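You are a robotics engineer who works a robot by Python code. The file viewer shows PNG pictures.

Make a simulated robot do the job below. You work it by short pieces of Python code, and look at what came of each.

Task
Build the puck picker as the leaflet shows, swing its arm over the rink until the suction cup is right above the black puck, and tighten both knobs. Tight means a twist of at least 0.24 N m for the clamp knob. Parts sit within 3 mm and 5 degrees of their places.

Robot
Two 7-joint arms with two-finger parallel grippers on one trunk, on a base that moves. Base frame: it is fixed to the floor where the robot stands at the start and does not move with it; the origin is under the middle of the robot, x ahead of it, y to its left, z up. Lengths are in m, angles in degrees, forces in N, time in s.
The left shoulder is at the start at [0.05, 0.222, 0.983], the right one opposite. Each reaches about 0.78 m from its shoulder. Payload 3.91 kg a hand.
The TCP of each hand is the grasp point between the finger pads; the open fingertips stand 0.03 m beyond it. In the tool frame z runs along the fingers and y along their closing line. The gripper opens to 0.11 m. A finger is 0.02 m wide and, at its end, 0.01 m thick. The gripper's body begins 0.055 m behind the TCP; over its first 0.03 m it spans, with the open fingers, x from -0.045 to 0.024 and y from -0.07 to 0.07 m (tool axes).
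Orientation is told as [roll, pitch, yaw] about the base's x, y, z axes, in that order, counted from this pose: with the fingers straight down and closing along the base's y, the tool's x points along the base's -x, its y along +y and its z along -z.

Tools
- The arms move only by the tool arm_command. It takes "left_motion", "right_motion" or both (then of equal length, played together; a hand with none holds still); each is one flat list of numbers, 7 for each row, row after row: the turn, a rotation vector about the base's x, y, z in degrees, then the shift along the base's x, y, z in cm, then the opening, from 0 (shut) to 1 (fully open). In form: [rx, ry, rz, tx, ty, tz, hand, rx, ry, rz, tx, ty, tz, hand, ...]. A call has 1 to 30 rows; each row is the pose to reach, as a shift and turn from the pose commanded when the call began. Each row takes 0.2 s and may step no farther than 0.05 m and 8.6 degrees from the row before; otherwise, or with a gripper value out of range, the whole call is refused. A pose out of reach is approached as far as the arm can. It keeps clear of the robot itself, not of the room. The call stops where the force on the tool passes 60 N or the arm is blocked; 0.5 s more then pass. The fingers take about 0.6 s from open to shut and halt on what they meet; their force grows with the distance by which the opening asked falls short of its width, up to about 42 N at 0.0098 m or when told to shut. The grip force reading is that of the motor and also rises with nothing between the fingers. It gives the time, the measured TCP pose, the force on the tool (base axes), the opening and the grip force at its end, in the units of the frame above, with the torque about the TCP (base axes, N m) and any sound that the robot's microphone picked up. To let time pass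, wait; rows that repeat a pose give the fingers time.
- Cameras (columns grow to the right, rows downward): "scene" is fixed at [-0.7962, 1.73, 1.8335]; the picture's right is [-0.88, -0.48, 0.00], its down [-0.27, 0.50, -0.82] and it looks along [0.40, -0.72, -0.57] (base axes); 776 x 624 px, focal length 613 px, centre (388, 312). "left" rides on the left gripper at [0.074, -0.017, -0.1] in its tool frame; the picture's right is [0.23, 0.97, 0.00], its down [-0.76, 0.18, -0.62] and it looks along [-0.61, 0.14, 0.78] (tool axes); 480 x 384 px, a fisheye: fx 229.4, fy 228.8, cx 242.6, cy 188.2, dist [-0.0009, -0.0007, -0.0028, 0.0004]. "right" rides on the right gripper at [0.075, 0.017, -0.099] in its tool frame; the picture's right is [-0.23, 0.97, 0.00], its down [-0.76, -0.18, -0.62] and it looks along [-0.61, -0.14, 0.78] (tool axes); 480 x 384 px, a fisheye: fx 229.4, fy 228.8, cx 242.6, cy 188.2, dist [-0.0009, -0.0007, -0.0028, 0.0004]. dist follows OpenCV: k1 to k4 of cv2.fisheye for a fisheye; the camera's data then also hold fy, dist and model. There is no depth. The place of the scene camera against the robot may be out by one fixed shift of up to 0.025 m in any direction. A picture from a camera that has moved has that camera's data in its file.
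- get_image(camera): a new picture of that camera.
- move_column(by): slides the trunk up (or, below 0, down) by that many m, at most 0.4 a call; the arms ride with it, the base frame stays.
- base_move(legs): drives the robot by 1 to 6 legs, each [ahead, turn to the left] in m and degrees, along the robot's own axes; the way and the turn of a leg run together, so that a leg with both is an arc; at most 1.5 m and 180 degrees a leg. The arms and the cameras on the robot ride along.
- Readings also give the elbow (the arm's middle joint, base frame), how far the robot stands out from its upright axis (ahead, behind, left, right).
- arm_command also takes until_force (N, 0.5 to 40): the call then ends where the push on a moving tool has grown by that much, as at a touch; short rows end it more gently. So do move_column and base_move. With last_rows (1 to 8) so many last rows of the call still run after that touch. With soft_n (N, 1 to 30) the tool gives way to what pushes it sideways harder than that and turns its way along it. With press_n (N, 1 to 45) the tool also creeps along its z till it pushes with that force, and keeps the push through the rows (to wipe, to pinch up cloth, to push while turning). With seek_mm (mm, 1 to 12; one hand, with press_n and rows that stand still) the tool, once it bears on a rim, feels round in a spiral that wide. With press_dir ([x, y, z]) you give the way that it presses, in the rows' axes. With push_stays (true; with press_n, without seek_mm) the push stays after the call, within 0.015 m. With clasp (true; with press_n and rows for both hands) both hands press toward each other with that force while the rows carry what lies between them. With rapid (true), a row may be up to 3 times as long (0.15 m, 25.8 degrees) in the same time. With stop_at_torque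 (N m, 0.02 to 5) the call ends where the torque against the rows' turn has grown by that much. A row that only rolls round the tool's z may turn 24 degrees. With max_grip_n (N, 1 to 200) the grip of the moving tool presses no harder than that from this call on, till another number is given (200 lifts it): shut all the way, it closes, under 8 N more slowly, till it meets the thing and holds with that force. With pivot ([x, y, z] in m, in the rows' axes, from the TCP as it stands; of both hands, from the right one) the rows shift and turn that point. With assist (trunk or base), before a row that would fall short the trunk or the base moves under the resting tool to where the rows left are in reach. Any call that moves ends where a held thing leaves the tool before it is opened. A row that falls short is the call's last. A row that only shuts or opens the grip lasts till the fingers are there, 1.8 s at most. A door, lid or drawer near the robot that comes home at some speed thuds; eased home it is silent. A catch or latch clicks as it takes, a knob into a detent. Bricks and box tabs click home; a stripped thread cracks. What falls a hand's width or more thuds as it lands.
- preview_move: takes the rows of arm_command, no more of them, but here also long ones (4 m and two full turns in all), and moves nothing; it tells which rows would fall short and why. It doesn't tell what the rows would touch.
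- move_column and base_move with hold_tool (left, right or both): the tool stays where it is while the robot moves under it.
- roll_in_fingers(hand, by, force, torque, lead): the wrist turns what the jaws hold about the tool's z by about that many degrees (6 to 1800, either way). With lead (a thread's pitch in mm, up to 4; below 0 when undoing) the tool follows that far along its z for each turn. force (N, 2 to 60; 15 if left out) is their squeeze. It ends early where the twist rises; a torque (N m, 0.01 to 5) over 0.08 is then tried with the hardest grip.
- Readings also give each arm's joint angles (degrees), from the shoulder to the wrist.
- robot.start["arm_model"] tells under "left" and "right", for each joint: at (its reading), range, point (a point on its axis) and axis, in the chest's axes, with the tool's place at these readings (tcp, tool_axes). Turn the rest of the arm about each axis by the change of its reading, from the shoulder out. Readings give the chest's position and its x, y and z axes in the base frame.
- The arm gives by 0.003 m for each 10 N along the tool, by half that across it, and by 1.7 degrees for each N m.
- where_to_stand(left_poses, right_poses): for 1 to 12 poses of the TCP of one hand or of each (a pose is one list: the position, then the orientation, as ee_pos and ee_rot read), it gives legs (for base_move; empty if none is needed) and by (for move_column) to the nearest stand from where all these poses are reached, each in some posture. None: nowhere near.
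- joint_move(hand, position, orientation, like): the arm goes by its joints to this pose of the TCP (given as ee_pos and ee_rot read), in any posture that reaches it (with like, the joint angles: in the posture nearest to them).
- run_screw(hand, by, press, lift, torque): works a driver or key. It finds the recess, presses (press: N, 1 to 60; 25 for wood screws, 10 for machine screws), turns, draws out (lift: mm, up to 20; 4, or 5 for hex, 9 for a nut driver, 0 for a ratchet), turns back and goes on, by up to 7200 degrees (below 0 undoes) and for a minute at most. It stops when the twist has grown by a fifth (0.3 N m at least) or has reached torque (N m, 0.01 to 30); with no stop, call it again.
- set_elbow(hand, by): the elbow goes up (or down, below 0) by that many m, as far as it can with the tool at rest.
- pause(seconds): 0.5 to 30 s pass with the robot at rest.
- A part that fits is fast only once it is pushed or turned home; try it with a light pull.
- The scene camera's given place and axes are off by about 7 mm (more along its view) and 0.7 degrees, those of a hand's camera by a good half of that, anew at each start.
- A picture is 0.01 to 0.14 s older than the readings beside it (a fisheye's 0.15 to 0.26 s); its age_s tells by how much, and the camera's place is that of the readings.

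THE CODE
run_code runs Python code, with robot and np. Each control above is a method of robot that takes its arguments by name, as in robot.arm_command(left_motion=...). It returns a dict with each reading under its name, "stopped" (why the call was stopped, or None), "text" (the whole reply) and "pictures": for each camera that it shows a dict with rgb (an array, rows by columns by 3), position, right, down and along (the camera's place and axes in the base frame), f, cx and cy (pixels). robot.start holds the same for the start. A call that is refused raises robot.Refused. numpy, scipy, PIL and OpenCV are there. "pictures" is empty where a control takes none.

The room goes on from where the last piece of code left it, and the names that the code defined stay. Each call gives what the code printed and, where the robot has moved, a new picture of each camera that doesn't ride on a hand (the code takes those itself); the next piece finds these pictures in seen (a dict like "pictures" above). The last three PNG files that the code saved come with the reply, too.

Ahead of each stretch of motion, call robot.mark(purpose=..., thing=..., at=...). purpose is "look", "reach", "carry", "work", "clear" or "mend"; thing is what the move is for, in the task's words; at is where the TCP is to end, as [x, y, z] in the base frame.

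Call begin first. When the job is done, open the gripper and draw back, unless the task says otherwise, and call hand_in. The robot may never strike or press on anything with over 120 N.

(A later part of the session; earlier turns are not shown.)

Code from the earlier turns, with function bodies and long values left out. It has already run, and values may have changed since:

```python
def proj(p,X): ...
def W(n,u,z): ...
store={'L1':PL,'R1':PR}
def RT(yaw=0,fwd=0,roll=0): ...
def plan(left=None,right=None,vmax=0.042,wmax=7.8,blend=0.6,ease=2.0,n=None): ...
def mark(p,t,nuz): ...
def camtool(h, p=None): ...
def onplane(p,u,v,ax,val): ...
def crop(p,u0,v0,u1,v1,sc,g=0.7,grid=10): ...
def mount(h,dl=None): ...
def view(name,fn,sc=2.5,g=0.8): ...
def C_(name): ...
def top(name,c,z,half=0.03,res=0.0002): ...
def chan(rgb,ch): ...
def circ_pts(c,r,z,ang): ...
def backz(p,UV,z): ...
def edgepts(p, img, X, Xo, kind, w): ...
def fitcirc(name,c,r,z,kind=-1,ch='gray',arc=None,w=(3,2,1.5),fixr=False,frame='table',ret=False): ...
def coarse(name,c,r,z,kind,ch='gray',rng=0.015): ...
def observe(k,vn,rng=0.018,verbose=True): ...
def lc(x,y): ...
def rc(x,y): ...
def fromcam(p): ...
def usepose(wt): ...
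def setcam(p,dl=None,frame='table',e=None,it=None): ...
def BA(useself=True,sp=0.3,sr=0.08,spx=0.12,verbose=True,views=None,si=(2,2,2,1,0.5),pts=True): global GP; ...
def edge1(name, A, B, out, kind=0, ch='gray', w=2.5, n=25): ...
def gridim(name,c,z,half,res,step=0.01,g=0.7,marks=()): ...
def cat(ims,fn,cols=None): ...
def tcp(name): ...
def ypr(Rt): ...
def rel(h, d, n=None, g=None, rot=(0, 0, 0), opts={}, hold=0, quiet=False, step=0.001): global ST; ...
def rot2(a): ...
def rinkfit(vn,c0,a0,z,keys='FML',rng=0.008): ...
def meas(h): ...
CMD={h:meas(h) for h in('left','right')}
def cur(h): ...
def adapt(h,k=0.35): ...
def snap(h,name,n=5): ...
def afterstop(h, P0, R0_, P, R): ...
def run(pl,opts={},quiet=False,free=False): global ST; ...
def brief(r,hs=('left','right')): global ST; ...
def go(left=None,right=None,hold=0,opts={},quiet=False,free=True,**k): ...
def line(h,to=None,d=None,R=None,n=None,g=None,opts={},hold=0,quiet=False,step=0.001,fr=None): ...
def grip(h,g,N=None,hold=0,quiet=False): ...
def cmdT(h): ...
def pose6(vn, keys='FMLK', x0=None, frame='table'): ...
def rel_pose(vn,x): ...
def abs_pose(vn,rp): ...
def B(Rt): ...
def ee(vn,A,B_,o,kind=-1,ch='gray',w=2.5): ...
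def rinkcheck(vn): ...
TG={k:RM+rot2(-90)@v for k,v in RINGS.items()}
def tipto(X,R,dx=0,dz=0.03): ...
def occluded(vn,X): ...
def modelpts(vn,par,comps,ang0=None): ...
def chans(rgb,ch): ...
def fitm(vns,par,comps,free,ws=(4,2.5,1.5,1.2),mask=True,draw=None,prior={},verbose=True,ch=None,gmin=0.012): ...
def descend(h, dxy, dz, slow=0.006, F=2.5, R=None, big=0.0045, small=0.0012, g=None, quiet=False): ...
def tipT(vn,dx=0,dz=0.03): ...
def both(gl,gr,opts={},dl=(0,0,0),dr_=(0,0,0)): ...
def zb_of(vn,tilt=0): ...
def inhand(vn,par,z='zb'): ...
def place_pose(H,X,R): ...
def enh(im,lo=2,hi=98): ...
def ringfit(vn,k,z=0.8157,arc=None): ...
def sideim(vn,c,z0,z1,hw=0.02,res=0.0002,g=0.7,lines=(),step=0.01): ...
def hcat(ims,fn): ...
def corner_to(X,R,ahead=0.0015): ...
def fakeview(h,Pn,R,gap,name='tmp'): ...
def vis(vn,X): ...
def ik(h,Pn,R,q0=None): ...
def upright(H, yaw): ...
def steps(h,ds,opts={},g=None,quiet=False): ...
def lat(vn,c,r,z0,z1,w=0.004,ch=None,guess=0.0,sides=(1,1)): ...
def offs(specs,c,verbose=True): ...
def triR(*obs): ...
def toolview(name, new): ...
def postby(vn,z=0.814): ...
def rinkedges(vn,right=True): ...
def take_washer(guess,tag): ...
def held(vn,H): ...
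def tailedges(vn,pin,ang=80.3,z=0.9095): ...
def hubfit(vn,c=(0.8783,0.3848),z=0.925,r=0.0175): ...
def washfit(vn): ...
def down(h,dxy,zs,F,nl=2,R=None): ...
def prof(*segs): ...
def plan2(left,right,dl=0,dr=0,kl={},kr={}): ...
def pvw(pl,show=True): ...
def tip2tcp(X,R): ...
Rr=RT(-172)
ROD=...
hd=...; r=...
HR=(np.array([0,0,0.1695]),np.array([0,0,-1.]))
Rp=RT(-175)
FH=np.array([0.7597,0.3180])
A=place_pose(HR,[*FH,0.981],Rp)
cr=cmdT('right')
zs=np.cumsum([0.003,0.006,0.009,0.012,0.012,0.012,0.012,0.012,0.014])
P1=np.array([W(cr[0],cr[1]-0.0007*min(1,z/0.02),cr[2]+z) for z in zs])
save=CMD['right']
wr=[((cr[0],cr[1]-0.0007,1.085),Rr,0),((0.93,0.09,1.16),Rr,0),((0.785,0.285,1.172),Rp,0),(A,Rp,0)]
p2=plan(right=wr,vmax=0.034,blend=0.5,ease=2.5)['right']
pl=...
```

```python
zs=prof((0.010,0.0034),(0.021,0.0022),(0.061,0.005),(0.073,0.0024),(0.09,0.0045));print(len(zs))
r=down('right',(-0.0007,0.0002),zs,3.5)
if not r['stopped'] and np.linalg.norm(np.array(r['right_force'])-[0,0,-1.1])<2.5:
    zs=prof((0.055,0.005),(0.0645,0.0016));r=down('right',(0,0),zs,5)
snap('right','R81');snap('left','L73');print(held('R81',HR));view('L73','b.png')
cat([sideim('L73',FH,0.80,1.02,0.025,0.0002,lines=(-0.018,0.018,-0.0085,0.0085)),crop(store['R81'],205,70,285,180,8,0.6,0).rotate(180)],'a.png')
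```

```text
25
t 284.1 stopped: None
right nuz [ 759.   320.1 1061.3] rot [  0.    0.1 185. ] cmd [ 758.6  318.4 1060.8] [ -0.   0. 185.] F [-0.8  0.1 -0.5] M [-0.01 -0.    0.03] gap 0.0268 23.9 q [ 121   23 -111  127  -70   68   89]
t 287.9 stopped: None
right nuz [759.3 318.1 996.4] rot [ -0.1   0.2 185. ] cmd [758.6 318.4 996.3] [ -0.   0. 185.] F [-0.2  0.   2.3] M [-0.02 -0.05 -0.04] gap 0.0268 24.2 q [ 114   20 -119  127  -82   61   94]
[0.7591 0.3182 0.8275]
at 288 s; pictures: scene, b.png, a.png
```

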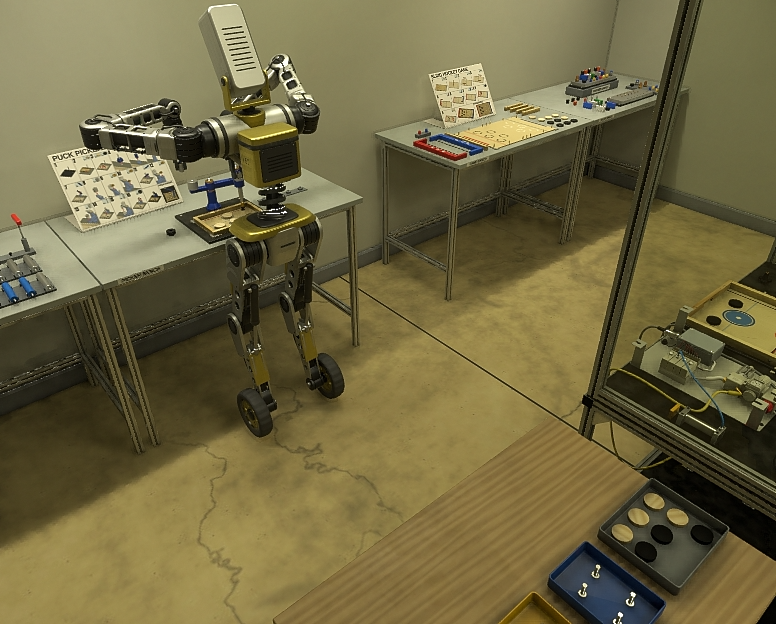

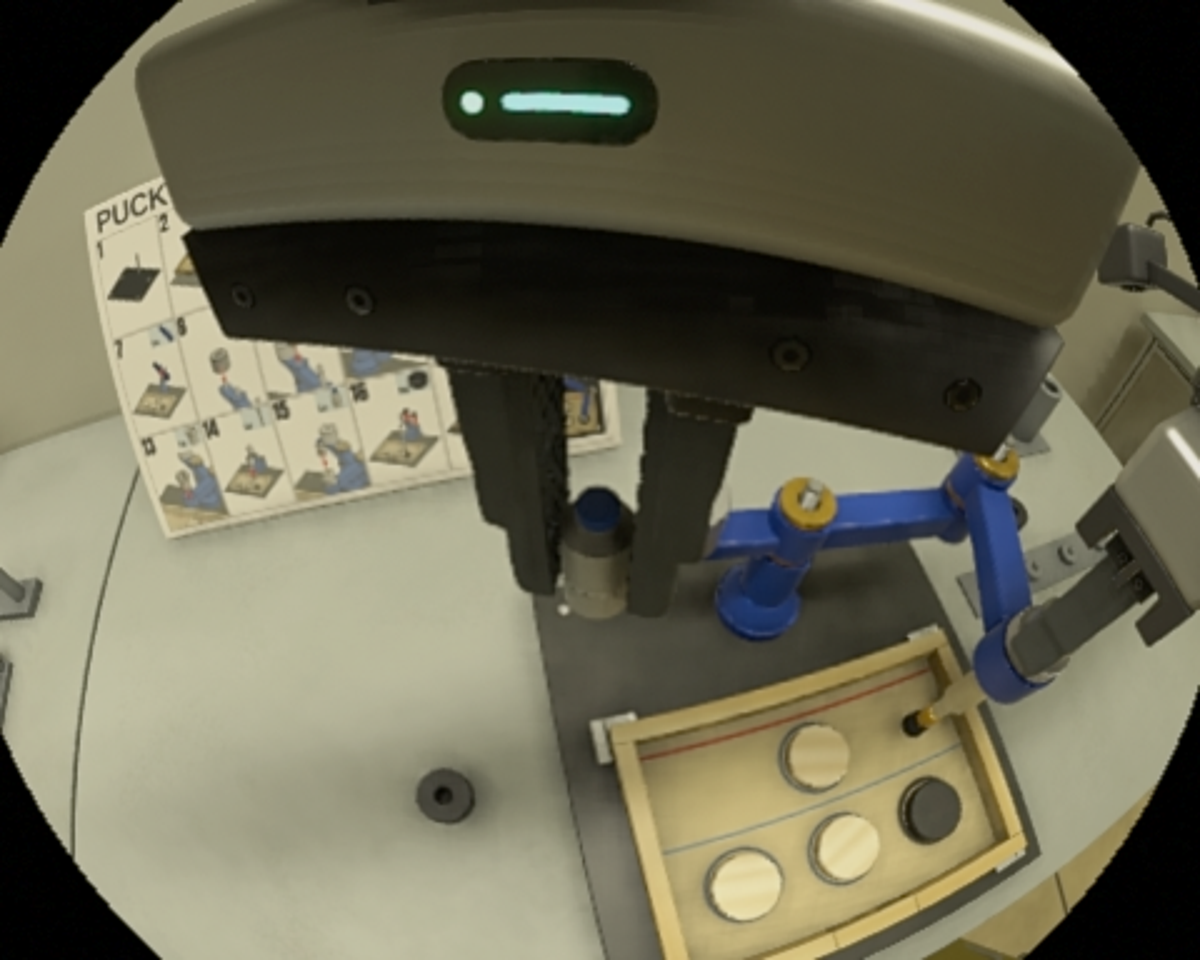

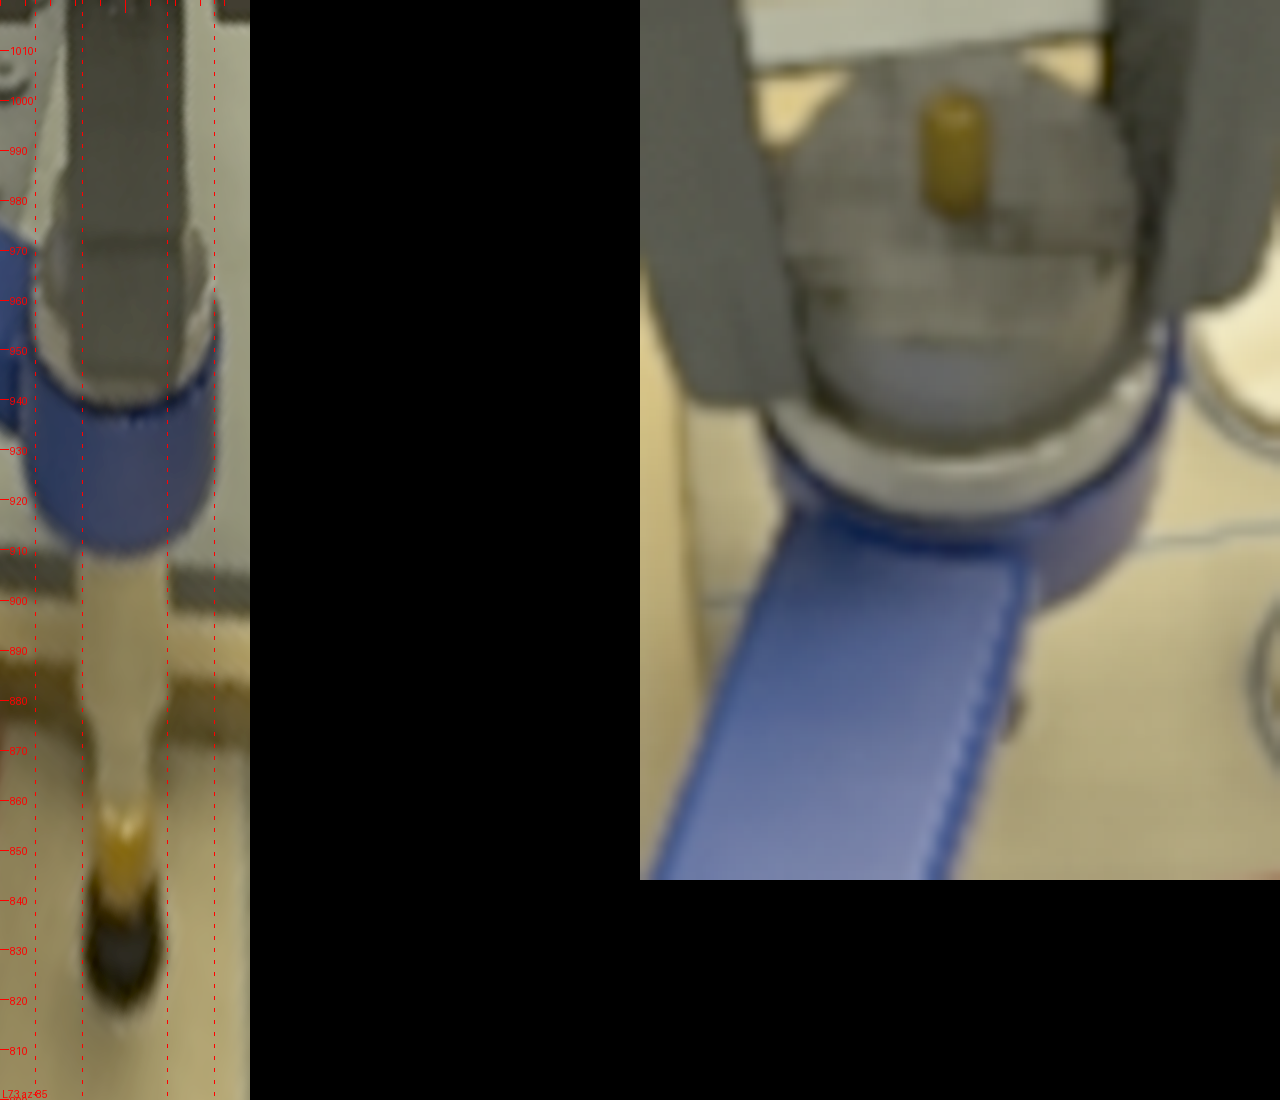

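```python
mark('clear','suction rod',(0.759,0.318,1.05))
line('right',d=(0,0,0.0015),n=1,g=0.40,quiet=True);grip('right',0.40,quiet=True)
snap('right','R82')
cr=cmdT('right');KR=np.array([0.899,0.110])
wr=[((cr[0],cr[1],1.03),RT(-175),0.40),((0.775,0.285,1.055),RT(-162),0.42),((0.85,0.15,1.02),RT(-105),0.44),((0.895,0.112,0.92),RT(-58),0.44),((*KR,0.862),RT(-45),0.44)]
pl=plan(right=wr,vmax=0.036,blend=0.5,ease=2.5)
if pvw(pl):
    mark('reach','knob',(*KR,0.834))
    run(pl,free=True);snap('right','R83');snap('left','L74');view('R83','a.png');print(tipT('R83'))
    KN=[('full','r','zt'),('near','r','zb'),('full','rh','zt')]
    D=[];kn=fitm('R83',dict(n=KR[0],u=KR[1],r=0.017,rh=0.0045,zt=0.818,zb=0.80),KN,['n','u','r','rh','zt'],draw=D,ws=(5,3,2,1.5))
    cat(D+[sideim('L74',FH,0.80,1.02,0.025,0.0002,lines=(-0.018,0.018,-0.0085,0.0085))],'b.png')
```

```text
preview 20 rows: every row is in reach
[[ 759  318 1008]
 [ 761  313 1029]
 [ 769  296 1046]
 [ 779  277 1052]
 [ 789  259 1048]
 [ 799  241 1044]
 [ 809  223 1039]
 [ 820  205 1034]
 [ 830  187 1030]
 [ 840  169 1025]
 [ 849  153 1018]
 [ 857  144 1004]
 [ 864  138  988]
 [ 872  132  972]
 [ 879  125  955]
 [ 886  119  939]
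 [ 893  114  921]
 [ 897  111  892]
 [ 898  110  870]
 [ 899  110  862]]
t 293.4 stopped: None
right nuz [899.5 108.4 862.7] rot [  0.    0.  -44.8] cmd [899.2 109.4 862.2] [  0.    0.  -44.9] F [-0.3 -0.2  0.2] M [ 0.   -0.01  0.02] gap 0.0481 0.1 q [  91   49 -123   97  -94   58  -86]
[0.9002 0.1075 0.8335]
['R83'] {'n': 899.48, 'u': 105.34, 'r': 17.23, 'rh': 5.68, 'zt': 813.59} med 0.11 n 112
at 293 s; pictures: scene, a.png, b.png
```

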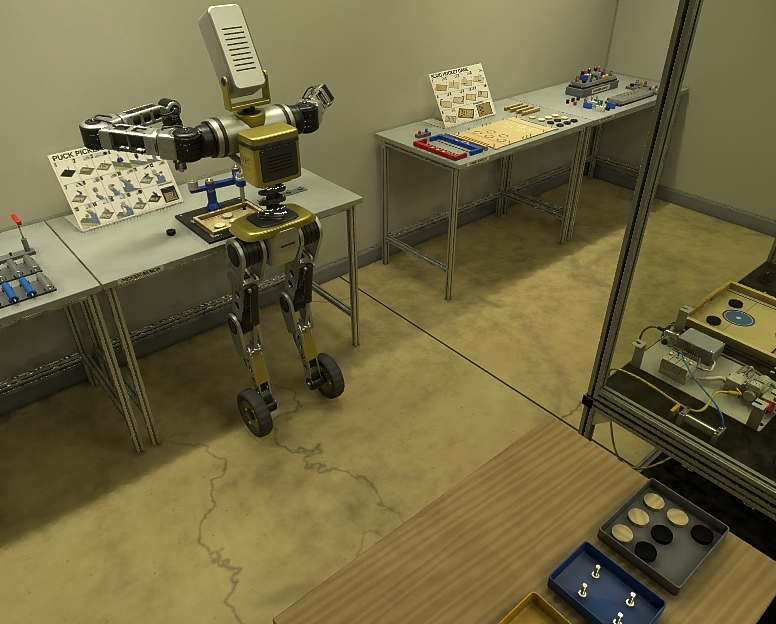

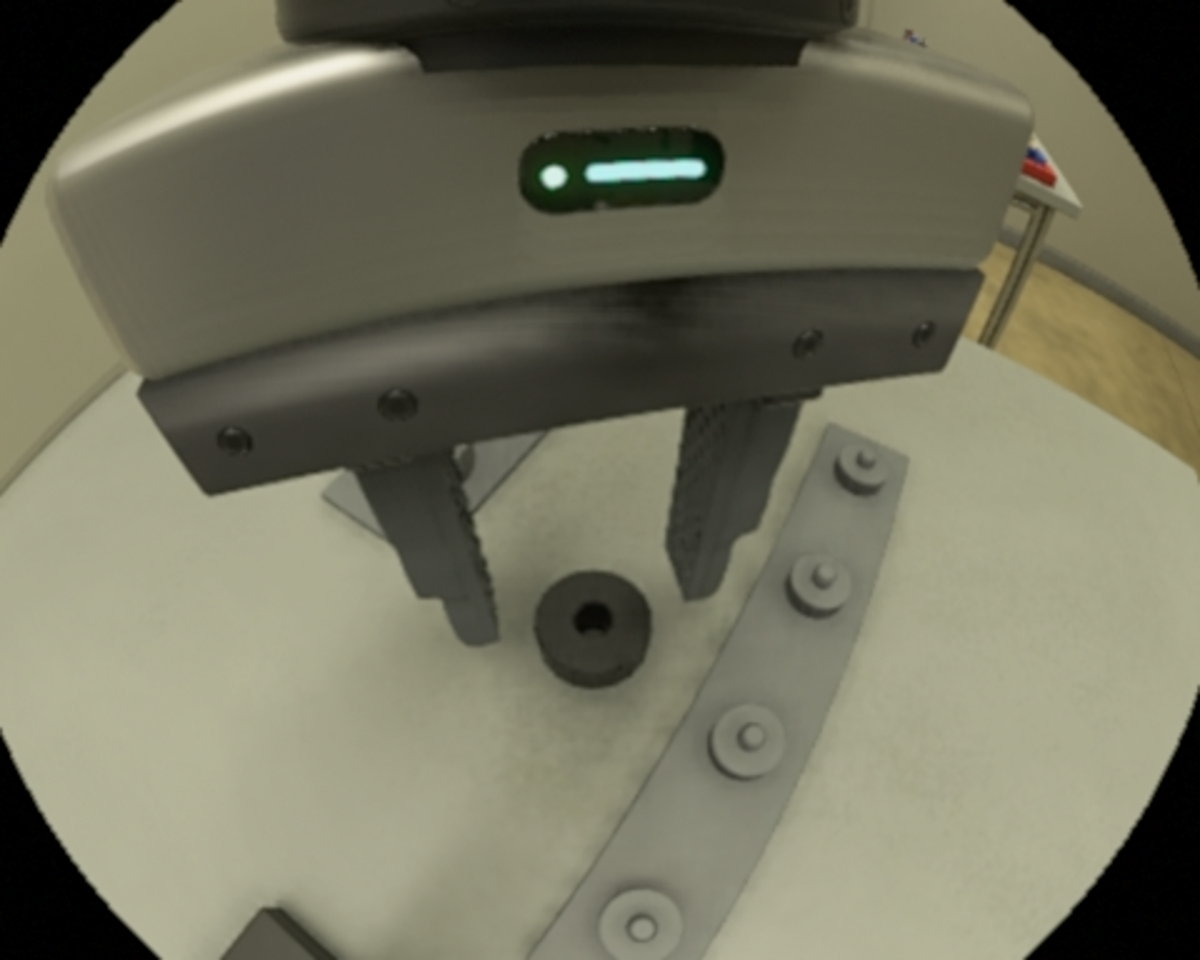

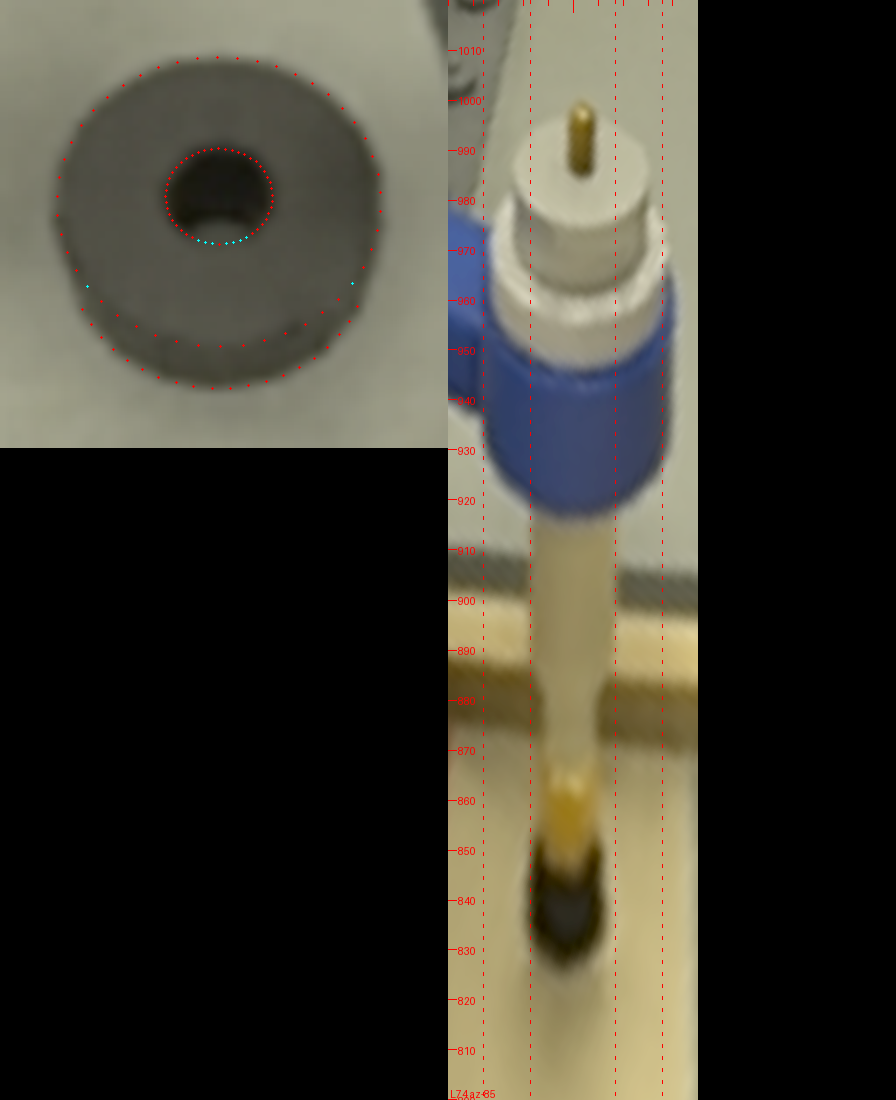

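```python
cat([crop(store[v],20,60,200,220,4,0.7,0).rotate(180) for v in('L73','L74')],'a.png')
cat([crop(store[v],205,70,285,180,6,0.6,0).rotate(180) for v in('R81','R82')],'b.png')
print(tipT('R81'),tipT('R82'),C_('L73')['position'],C_('L74')['position'])
for v in('L73','L74'):
    print(v,[(fitcirc(v,TG[k],0.0185,0.824,0,'gray',w=(4,2,1.5))['c']*1000).round(1) for k in TG])
```

```text
[0.7589 0.3178 0.967 ] [0.7578 0.3176 0.9688] [0.7393 0.5317 1.1607] [0.7395 0.5318 1.1609]
L73 [array([701.4, 450.7]), array([702.5, 384.6]), array([702.7, 324.7]), array([764.4, 384.4])]
L74 [array([701.5, 450.7]), array([702.4, 384.8]), array([702.7, 325. ]), array([764.7, 384.6])]
at 293 s; pictures: a.png, b.png
```

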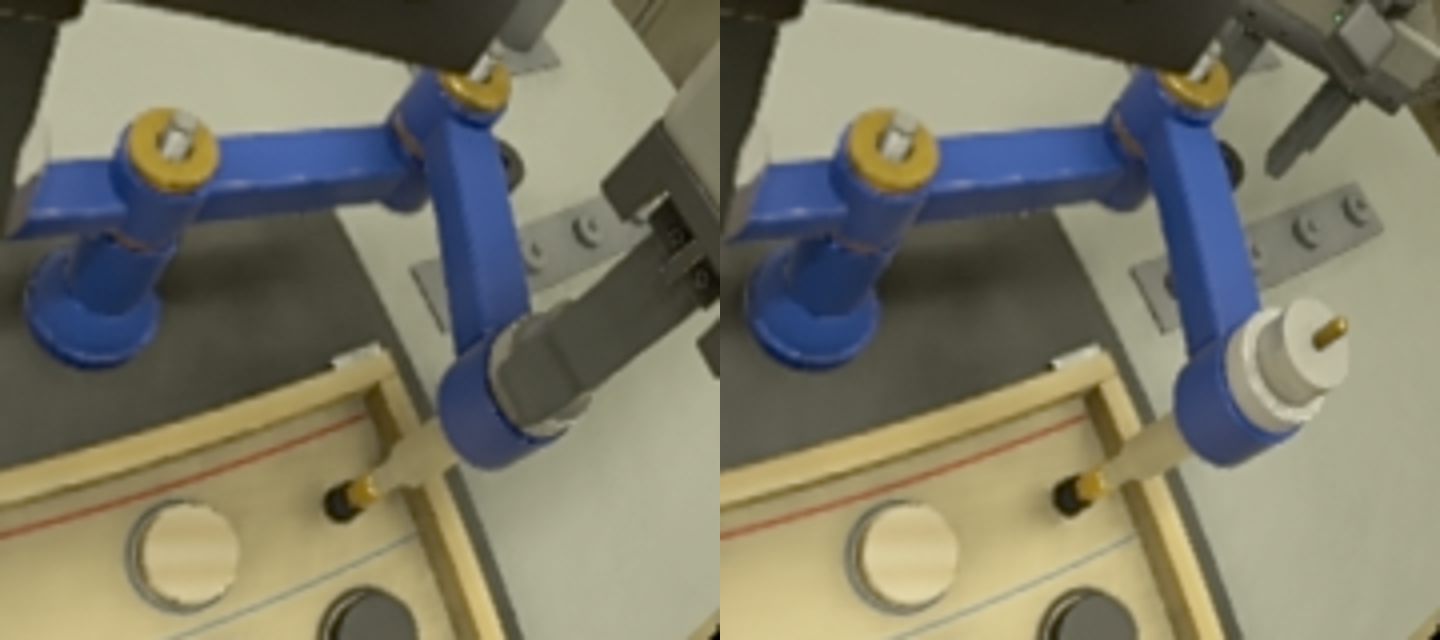

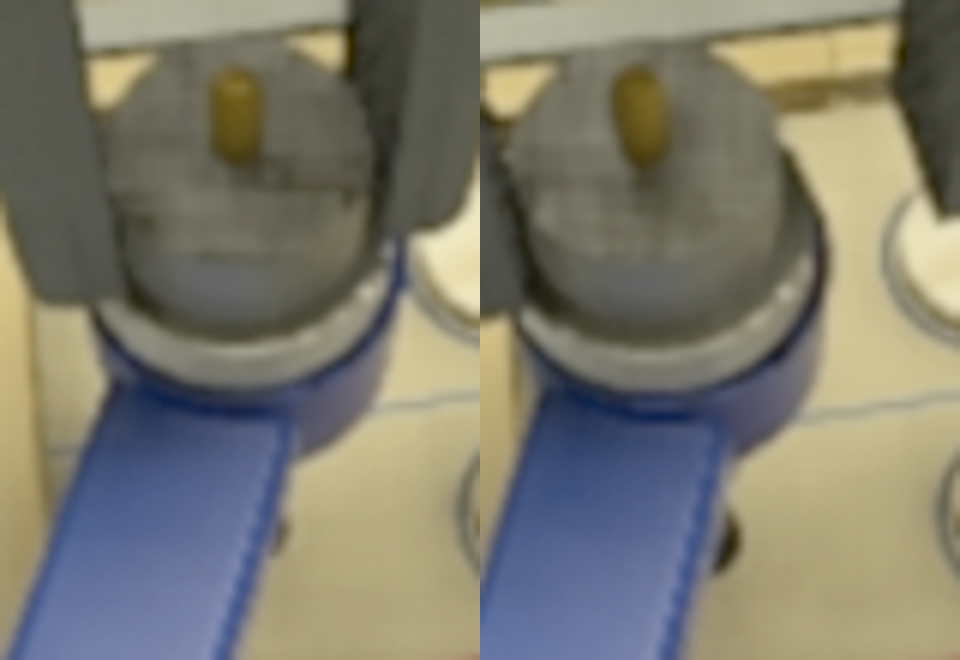

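```python
r=descend('right',(-0.0007,-0.0021),0.0305,slow=0.004)
if not r['stopped']:
    snap('right','R84');r=grip('right',0,20);snap('right','R85');view('R85','a.png');print(tipT('R84'),tipT('R85'))
    D=[]
    for v in('R84','R85'): kn=fitm(v,dict(kn),KN,['n','u','r','rh','zt'],draw=D,ws=(4,2,1.5))
    cat(D,'b.png')
# cap in the left hand
CP=[('far','rb','zt'),('near','rb','zm'),('near','r','zb')]
toolview('L74','T');D=[]
cat([sideim('T',(0,0),-0.055,0.015,0.02,0.0001,lines=(-0.009,0.009),g=0.6),gridim('T',(0,0),0.0008,0.015,0.00005,0.005,marks=[(0,0,0.005)]),gridim('T',(0,0),-0.0372,0.015,0.00005,0.005,marks=[(0,0,0.009)])],'c.png')
```

```text
t 295.8 stopped: None
right nuz [898.  108.2 832.2] rot [ -0.1   0.  -44.8] cmd [898.5 107.3 831.7] [  0.    0.  -44.9] F [-0.3 -0.1 -0.7] M [ 0.01 -0.01 -0.01] gap 0.0481 0.1 q [  86   47 -123   94  -96   54  -86]
t 297.1 stopped: None
right nuz [898.  108.1 832. ] rot [ -0.1   0.  -44.8] cmd [898.5 107.3 831.7] [  0.    0.  -44.9] F [-0.3  0.9  0.2] M [-0.01 -0.01  0.02] gap 0.0318 20.7 q [  86   46 -123   94  -96   54  -86]
 > left_mean force [0.05, -0.03, -0.12]
 > right_mean force [0.02, -0.11, 0.13]
[0.8996 0.1084 0.8029] [0.8996 0.1084 0.8027]
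['R84'] {'n': 899.54, 'u': 105.04, 'r': 17.72, 'rh': 5.53, 'zt': 812.55} med 0.11 n 116
['R85'] {'n': 901.19, 'u': 105.63, 'r': 17.25, 'rh': 5.7, 'zt': 814.09} med 0.15 n 102
at 297 s; pictures: scene, a.png, b.png, c.png
```

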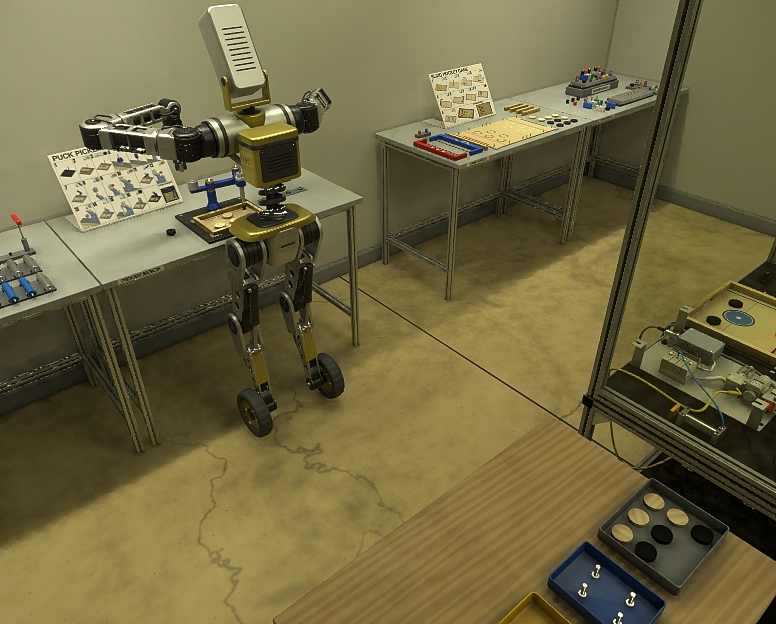

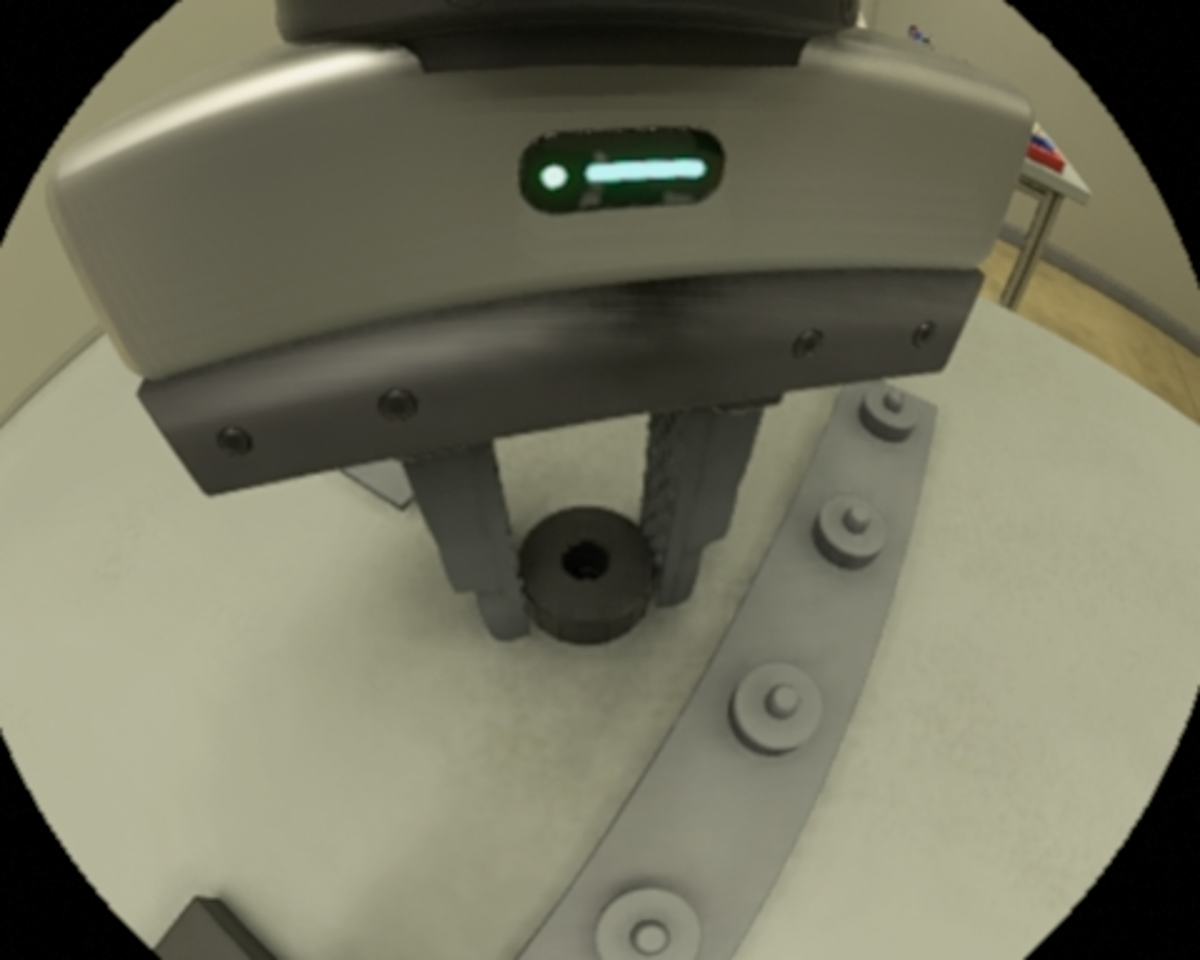

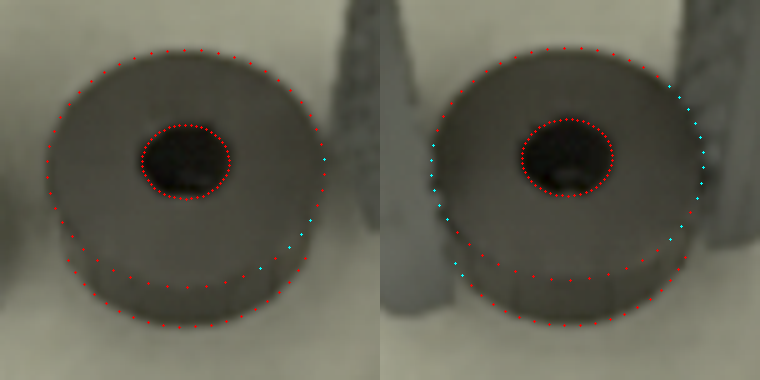

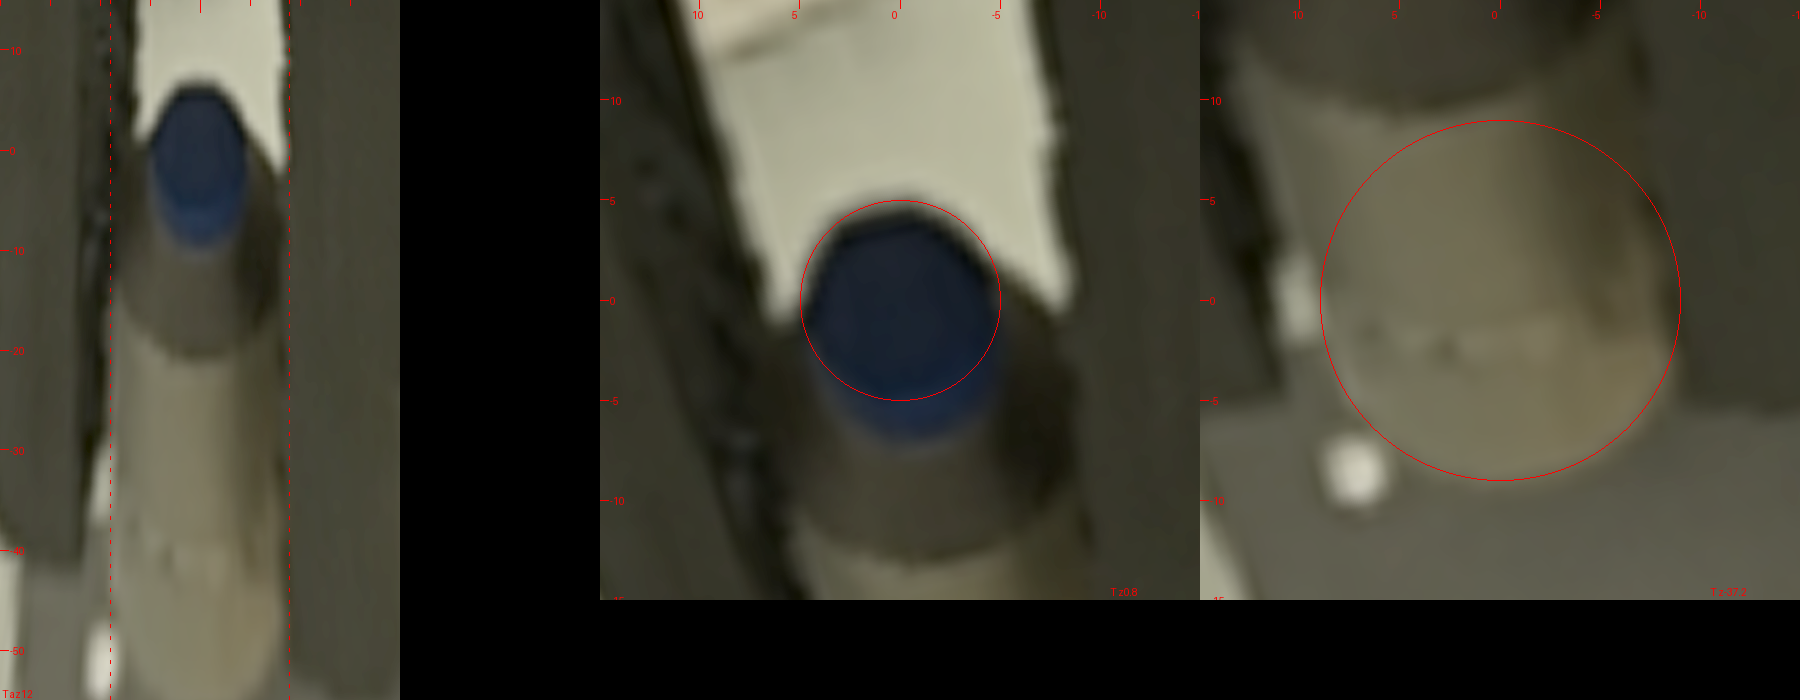

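```python
D=[];k2=fitm(['R66','R71','R73','R83','R84','W3b','R70'],dict(n=0.899,u=0.108,r=0.0165,rh=0.0053,zt=0.819,zb=0.806),KN,['n','u','r','rh','zt','zb'],draw=D,ws=(5,3,2,1.5))
cat(D,'a.png',4)
cat([sideim(v,(k2['n'],k2['u']),0.77,0.85,0.025,0.00013,lines=(-0.0165,0.0165),g=0.5) for v in('R66','R71','R73','W3b','R70')],'b.png')
```

```text
['R66', 'R71', 'R73', 'R83', 'R84', 'W3b', 'R70'] {'n': 897.2, 'u': 108.55, 'r': 16.73, 'rh': 5.19, 'zt': 819.81, 'zb': 807.76} med 0.51 n 597
at 297 s; pictures: a.png, b.png
```

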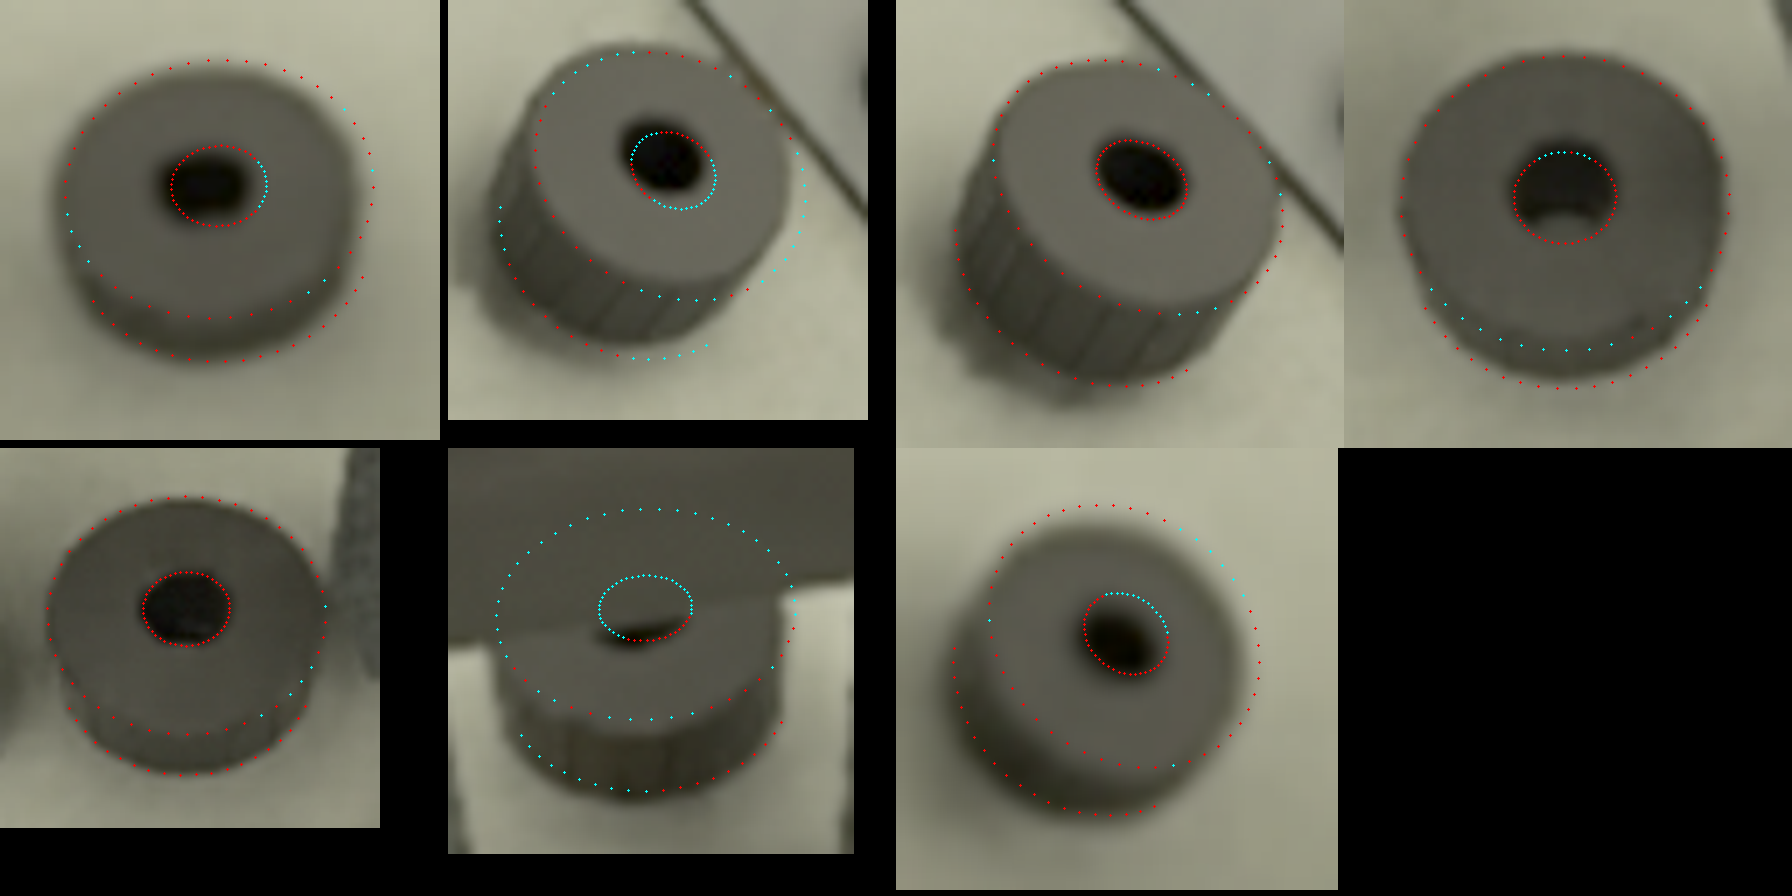

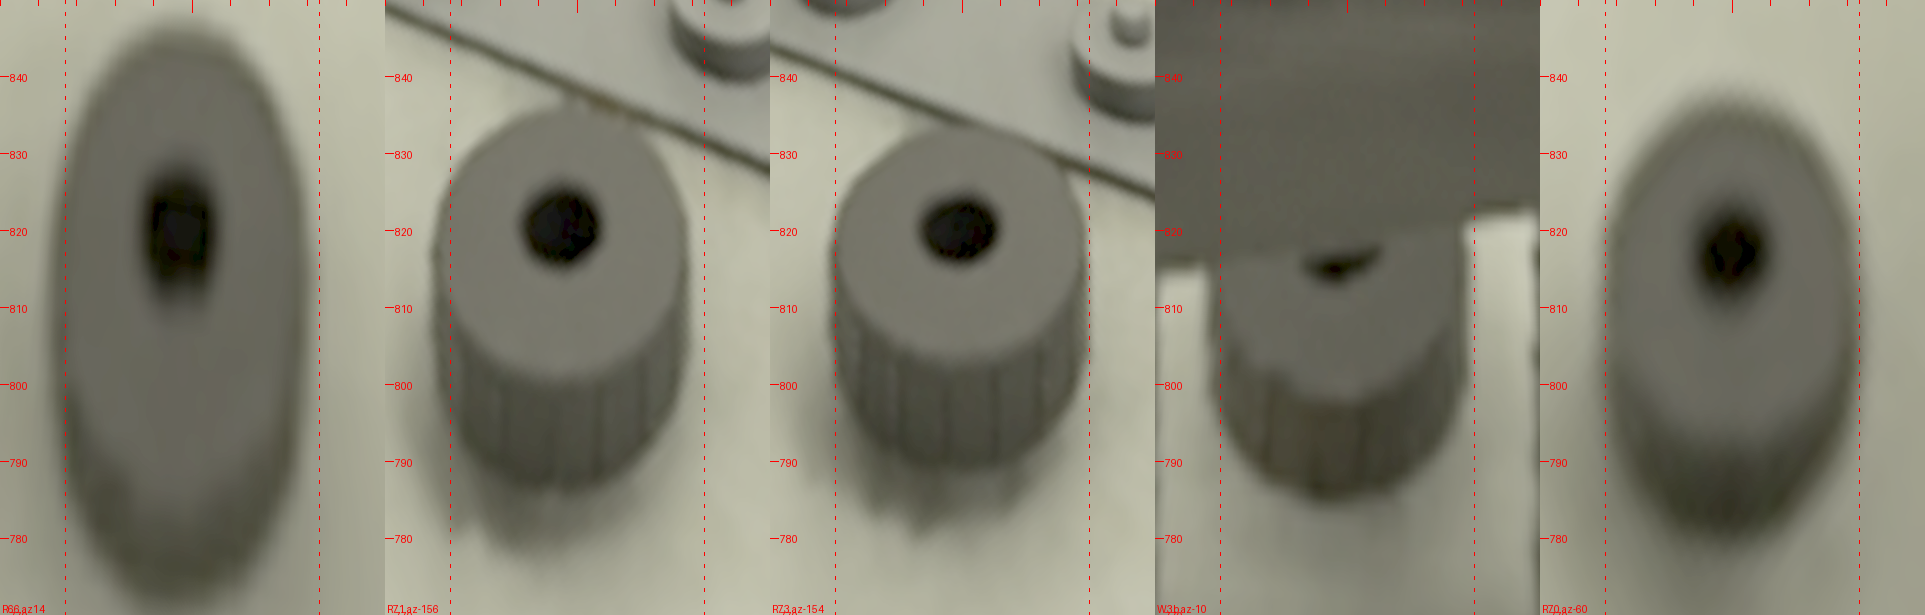

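```python
kn=fitm('R85',dict(k2,n=0.899,u=0.108,zt=0.8195,zb=0.806),KN,['n','u','r','rh','zb'],ws=(4,2,1.5));kn['z0']=0.80;HK=inhand('R85',kn,'z0');HK=(HK[0],np.array([0,0,-1.]))
HL=(np.array([0.0003,0,0.0372]),np.array([0,0,-1.]))
NP=np.array([0.7583,0.3112]);Rc=RT(-22);A=place_pose(HL,[*NP,1.004],Rc)
cr=cmdT('right');cl=cmdT('left');RW=np.array([0.81,0.11,1.055])
fakeview('right',RW,RT(22),0.032);X=np.array([[*NP,z] for z in(0.83,0.93,0.96,0.98,1.0,1.05)]);print(vis('tmp',X),proj(C_('tmp'),X).round(0),C_('tmp')['position'])
wr=[((cr[0],cr[1],0.87),RT(-45),0),((0.885,0.11,0.95),RT(-25),0),(RW,RT(22),0)]
wl=[((0.765,0.335,1.062),Rc,0),(A,Rc,0)]
pl=plan2(wl,wr,dl=3)
if pvw(pl):
    mark('carry','cap onto the rod',place_pose(HL,[*NP,0.982],Rc))
    run(pl,free=True);snap('right','R86');snap('left','L75');view('L75','a.png');view('R86','b.png')
    cat([sideim('L75',NP,0.94,1.05,0.022,0.00011,lines=(-0.009,0.009,-0.014,0.014)),sideim('R86',NP,0.94,1.05,0.022,0.00011,lines=(-0.009,0.009,-0.014,0.014)),gridim('L75',NP,0.983,0.025,0.0001,0.005)],'c.png');print(held('L75',HL))
```

```text
['R85'] {'n': 899.36, 'u': 108.36, 'r': 16.47, 'rh': 5.45, 'zb': 805.92} med 0.18 n 102
in hand [ 0.16 -0.15 32.7 ] axis [ 0.0017 -0.0017 -1.    ]
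[ True  True  True  True  True False] [[375.  83.]
 [412. 104.]
 [427. 114.]
 [438. 121.]
 [449. 129.]
 [481. 156.]] [0.7389 0.0962 1.1599]
preview 12 rows: every row is in reach
[[ 810  516 1060  898  107  843]
 [ 810  516 1060  898  108  867]
 [ 810  516 1060  894  108  899]
 [ 807  506 1060  888  109  929]
 [ 802  484 1061  881  110  954]
 [ 794  453 1061  869  110  972]
 [ 787  423 1061  857  110  989]
 [ 779  392 1061  845  110 1006]
 [ 772  361 1061  833  110 1023]
 [ 764  333 1056  821  110 1040]
 [ 760  317 1046  813  110 1051]
 [ 759  311 1041  810  110 1055]]
t 300.0 stopped: None
left nuz [ 758.1  311.3 1040.4] rot [  0.    0.  -22.4] cmd [ 758.4  311.2 1040.9] [  0.    0.  -22.1] F [-0.5 -0.4 -1.3] M [-0.03  0.04 -0.01] gap 0.0171 16.0 q [ 93   4 -90 110 -87  89 -97]
right nuz [ 810.1  109.7 1054.4] rot [ 0.4  0.1 21.8] cmd [ 810.   109.9 1054.8] [ 0.1  0.  21.9] F [-0.1 -0.1 -0.5] M [-0.04  0.    0.03] gap 0.0315 20.3 q [ 114   68 -112  127  -82   86 -145]
[0.7578 0.3115 1.003 ]
at 300 s; pictures: scene, a.png, b.png, c.png
```

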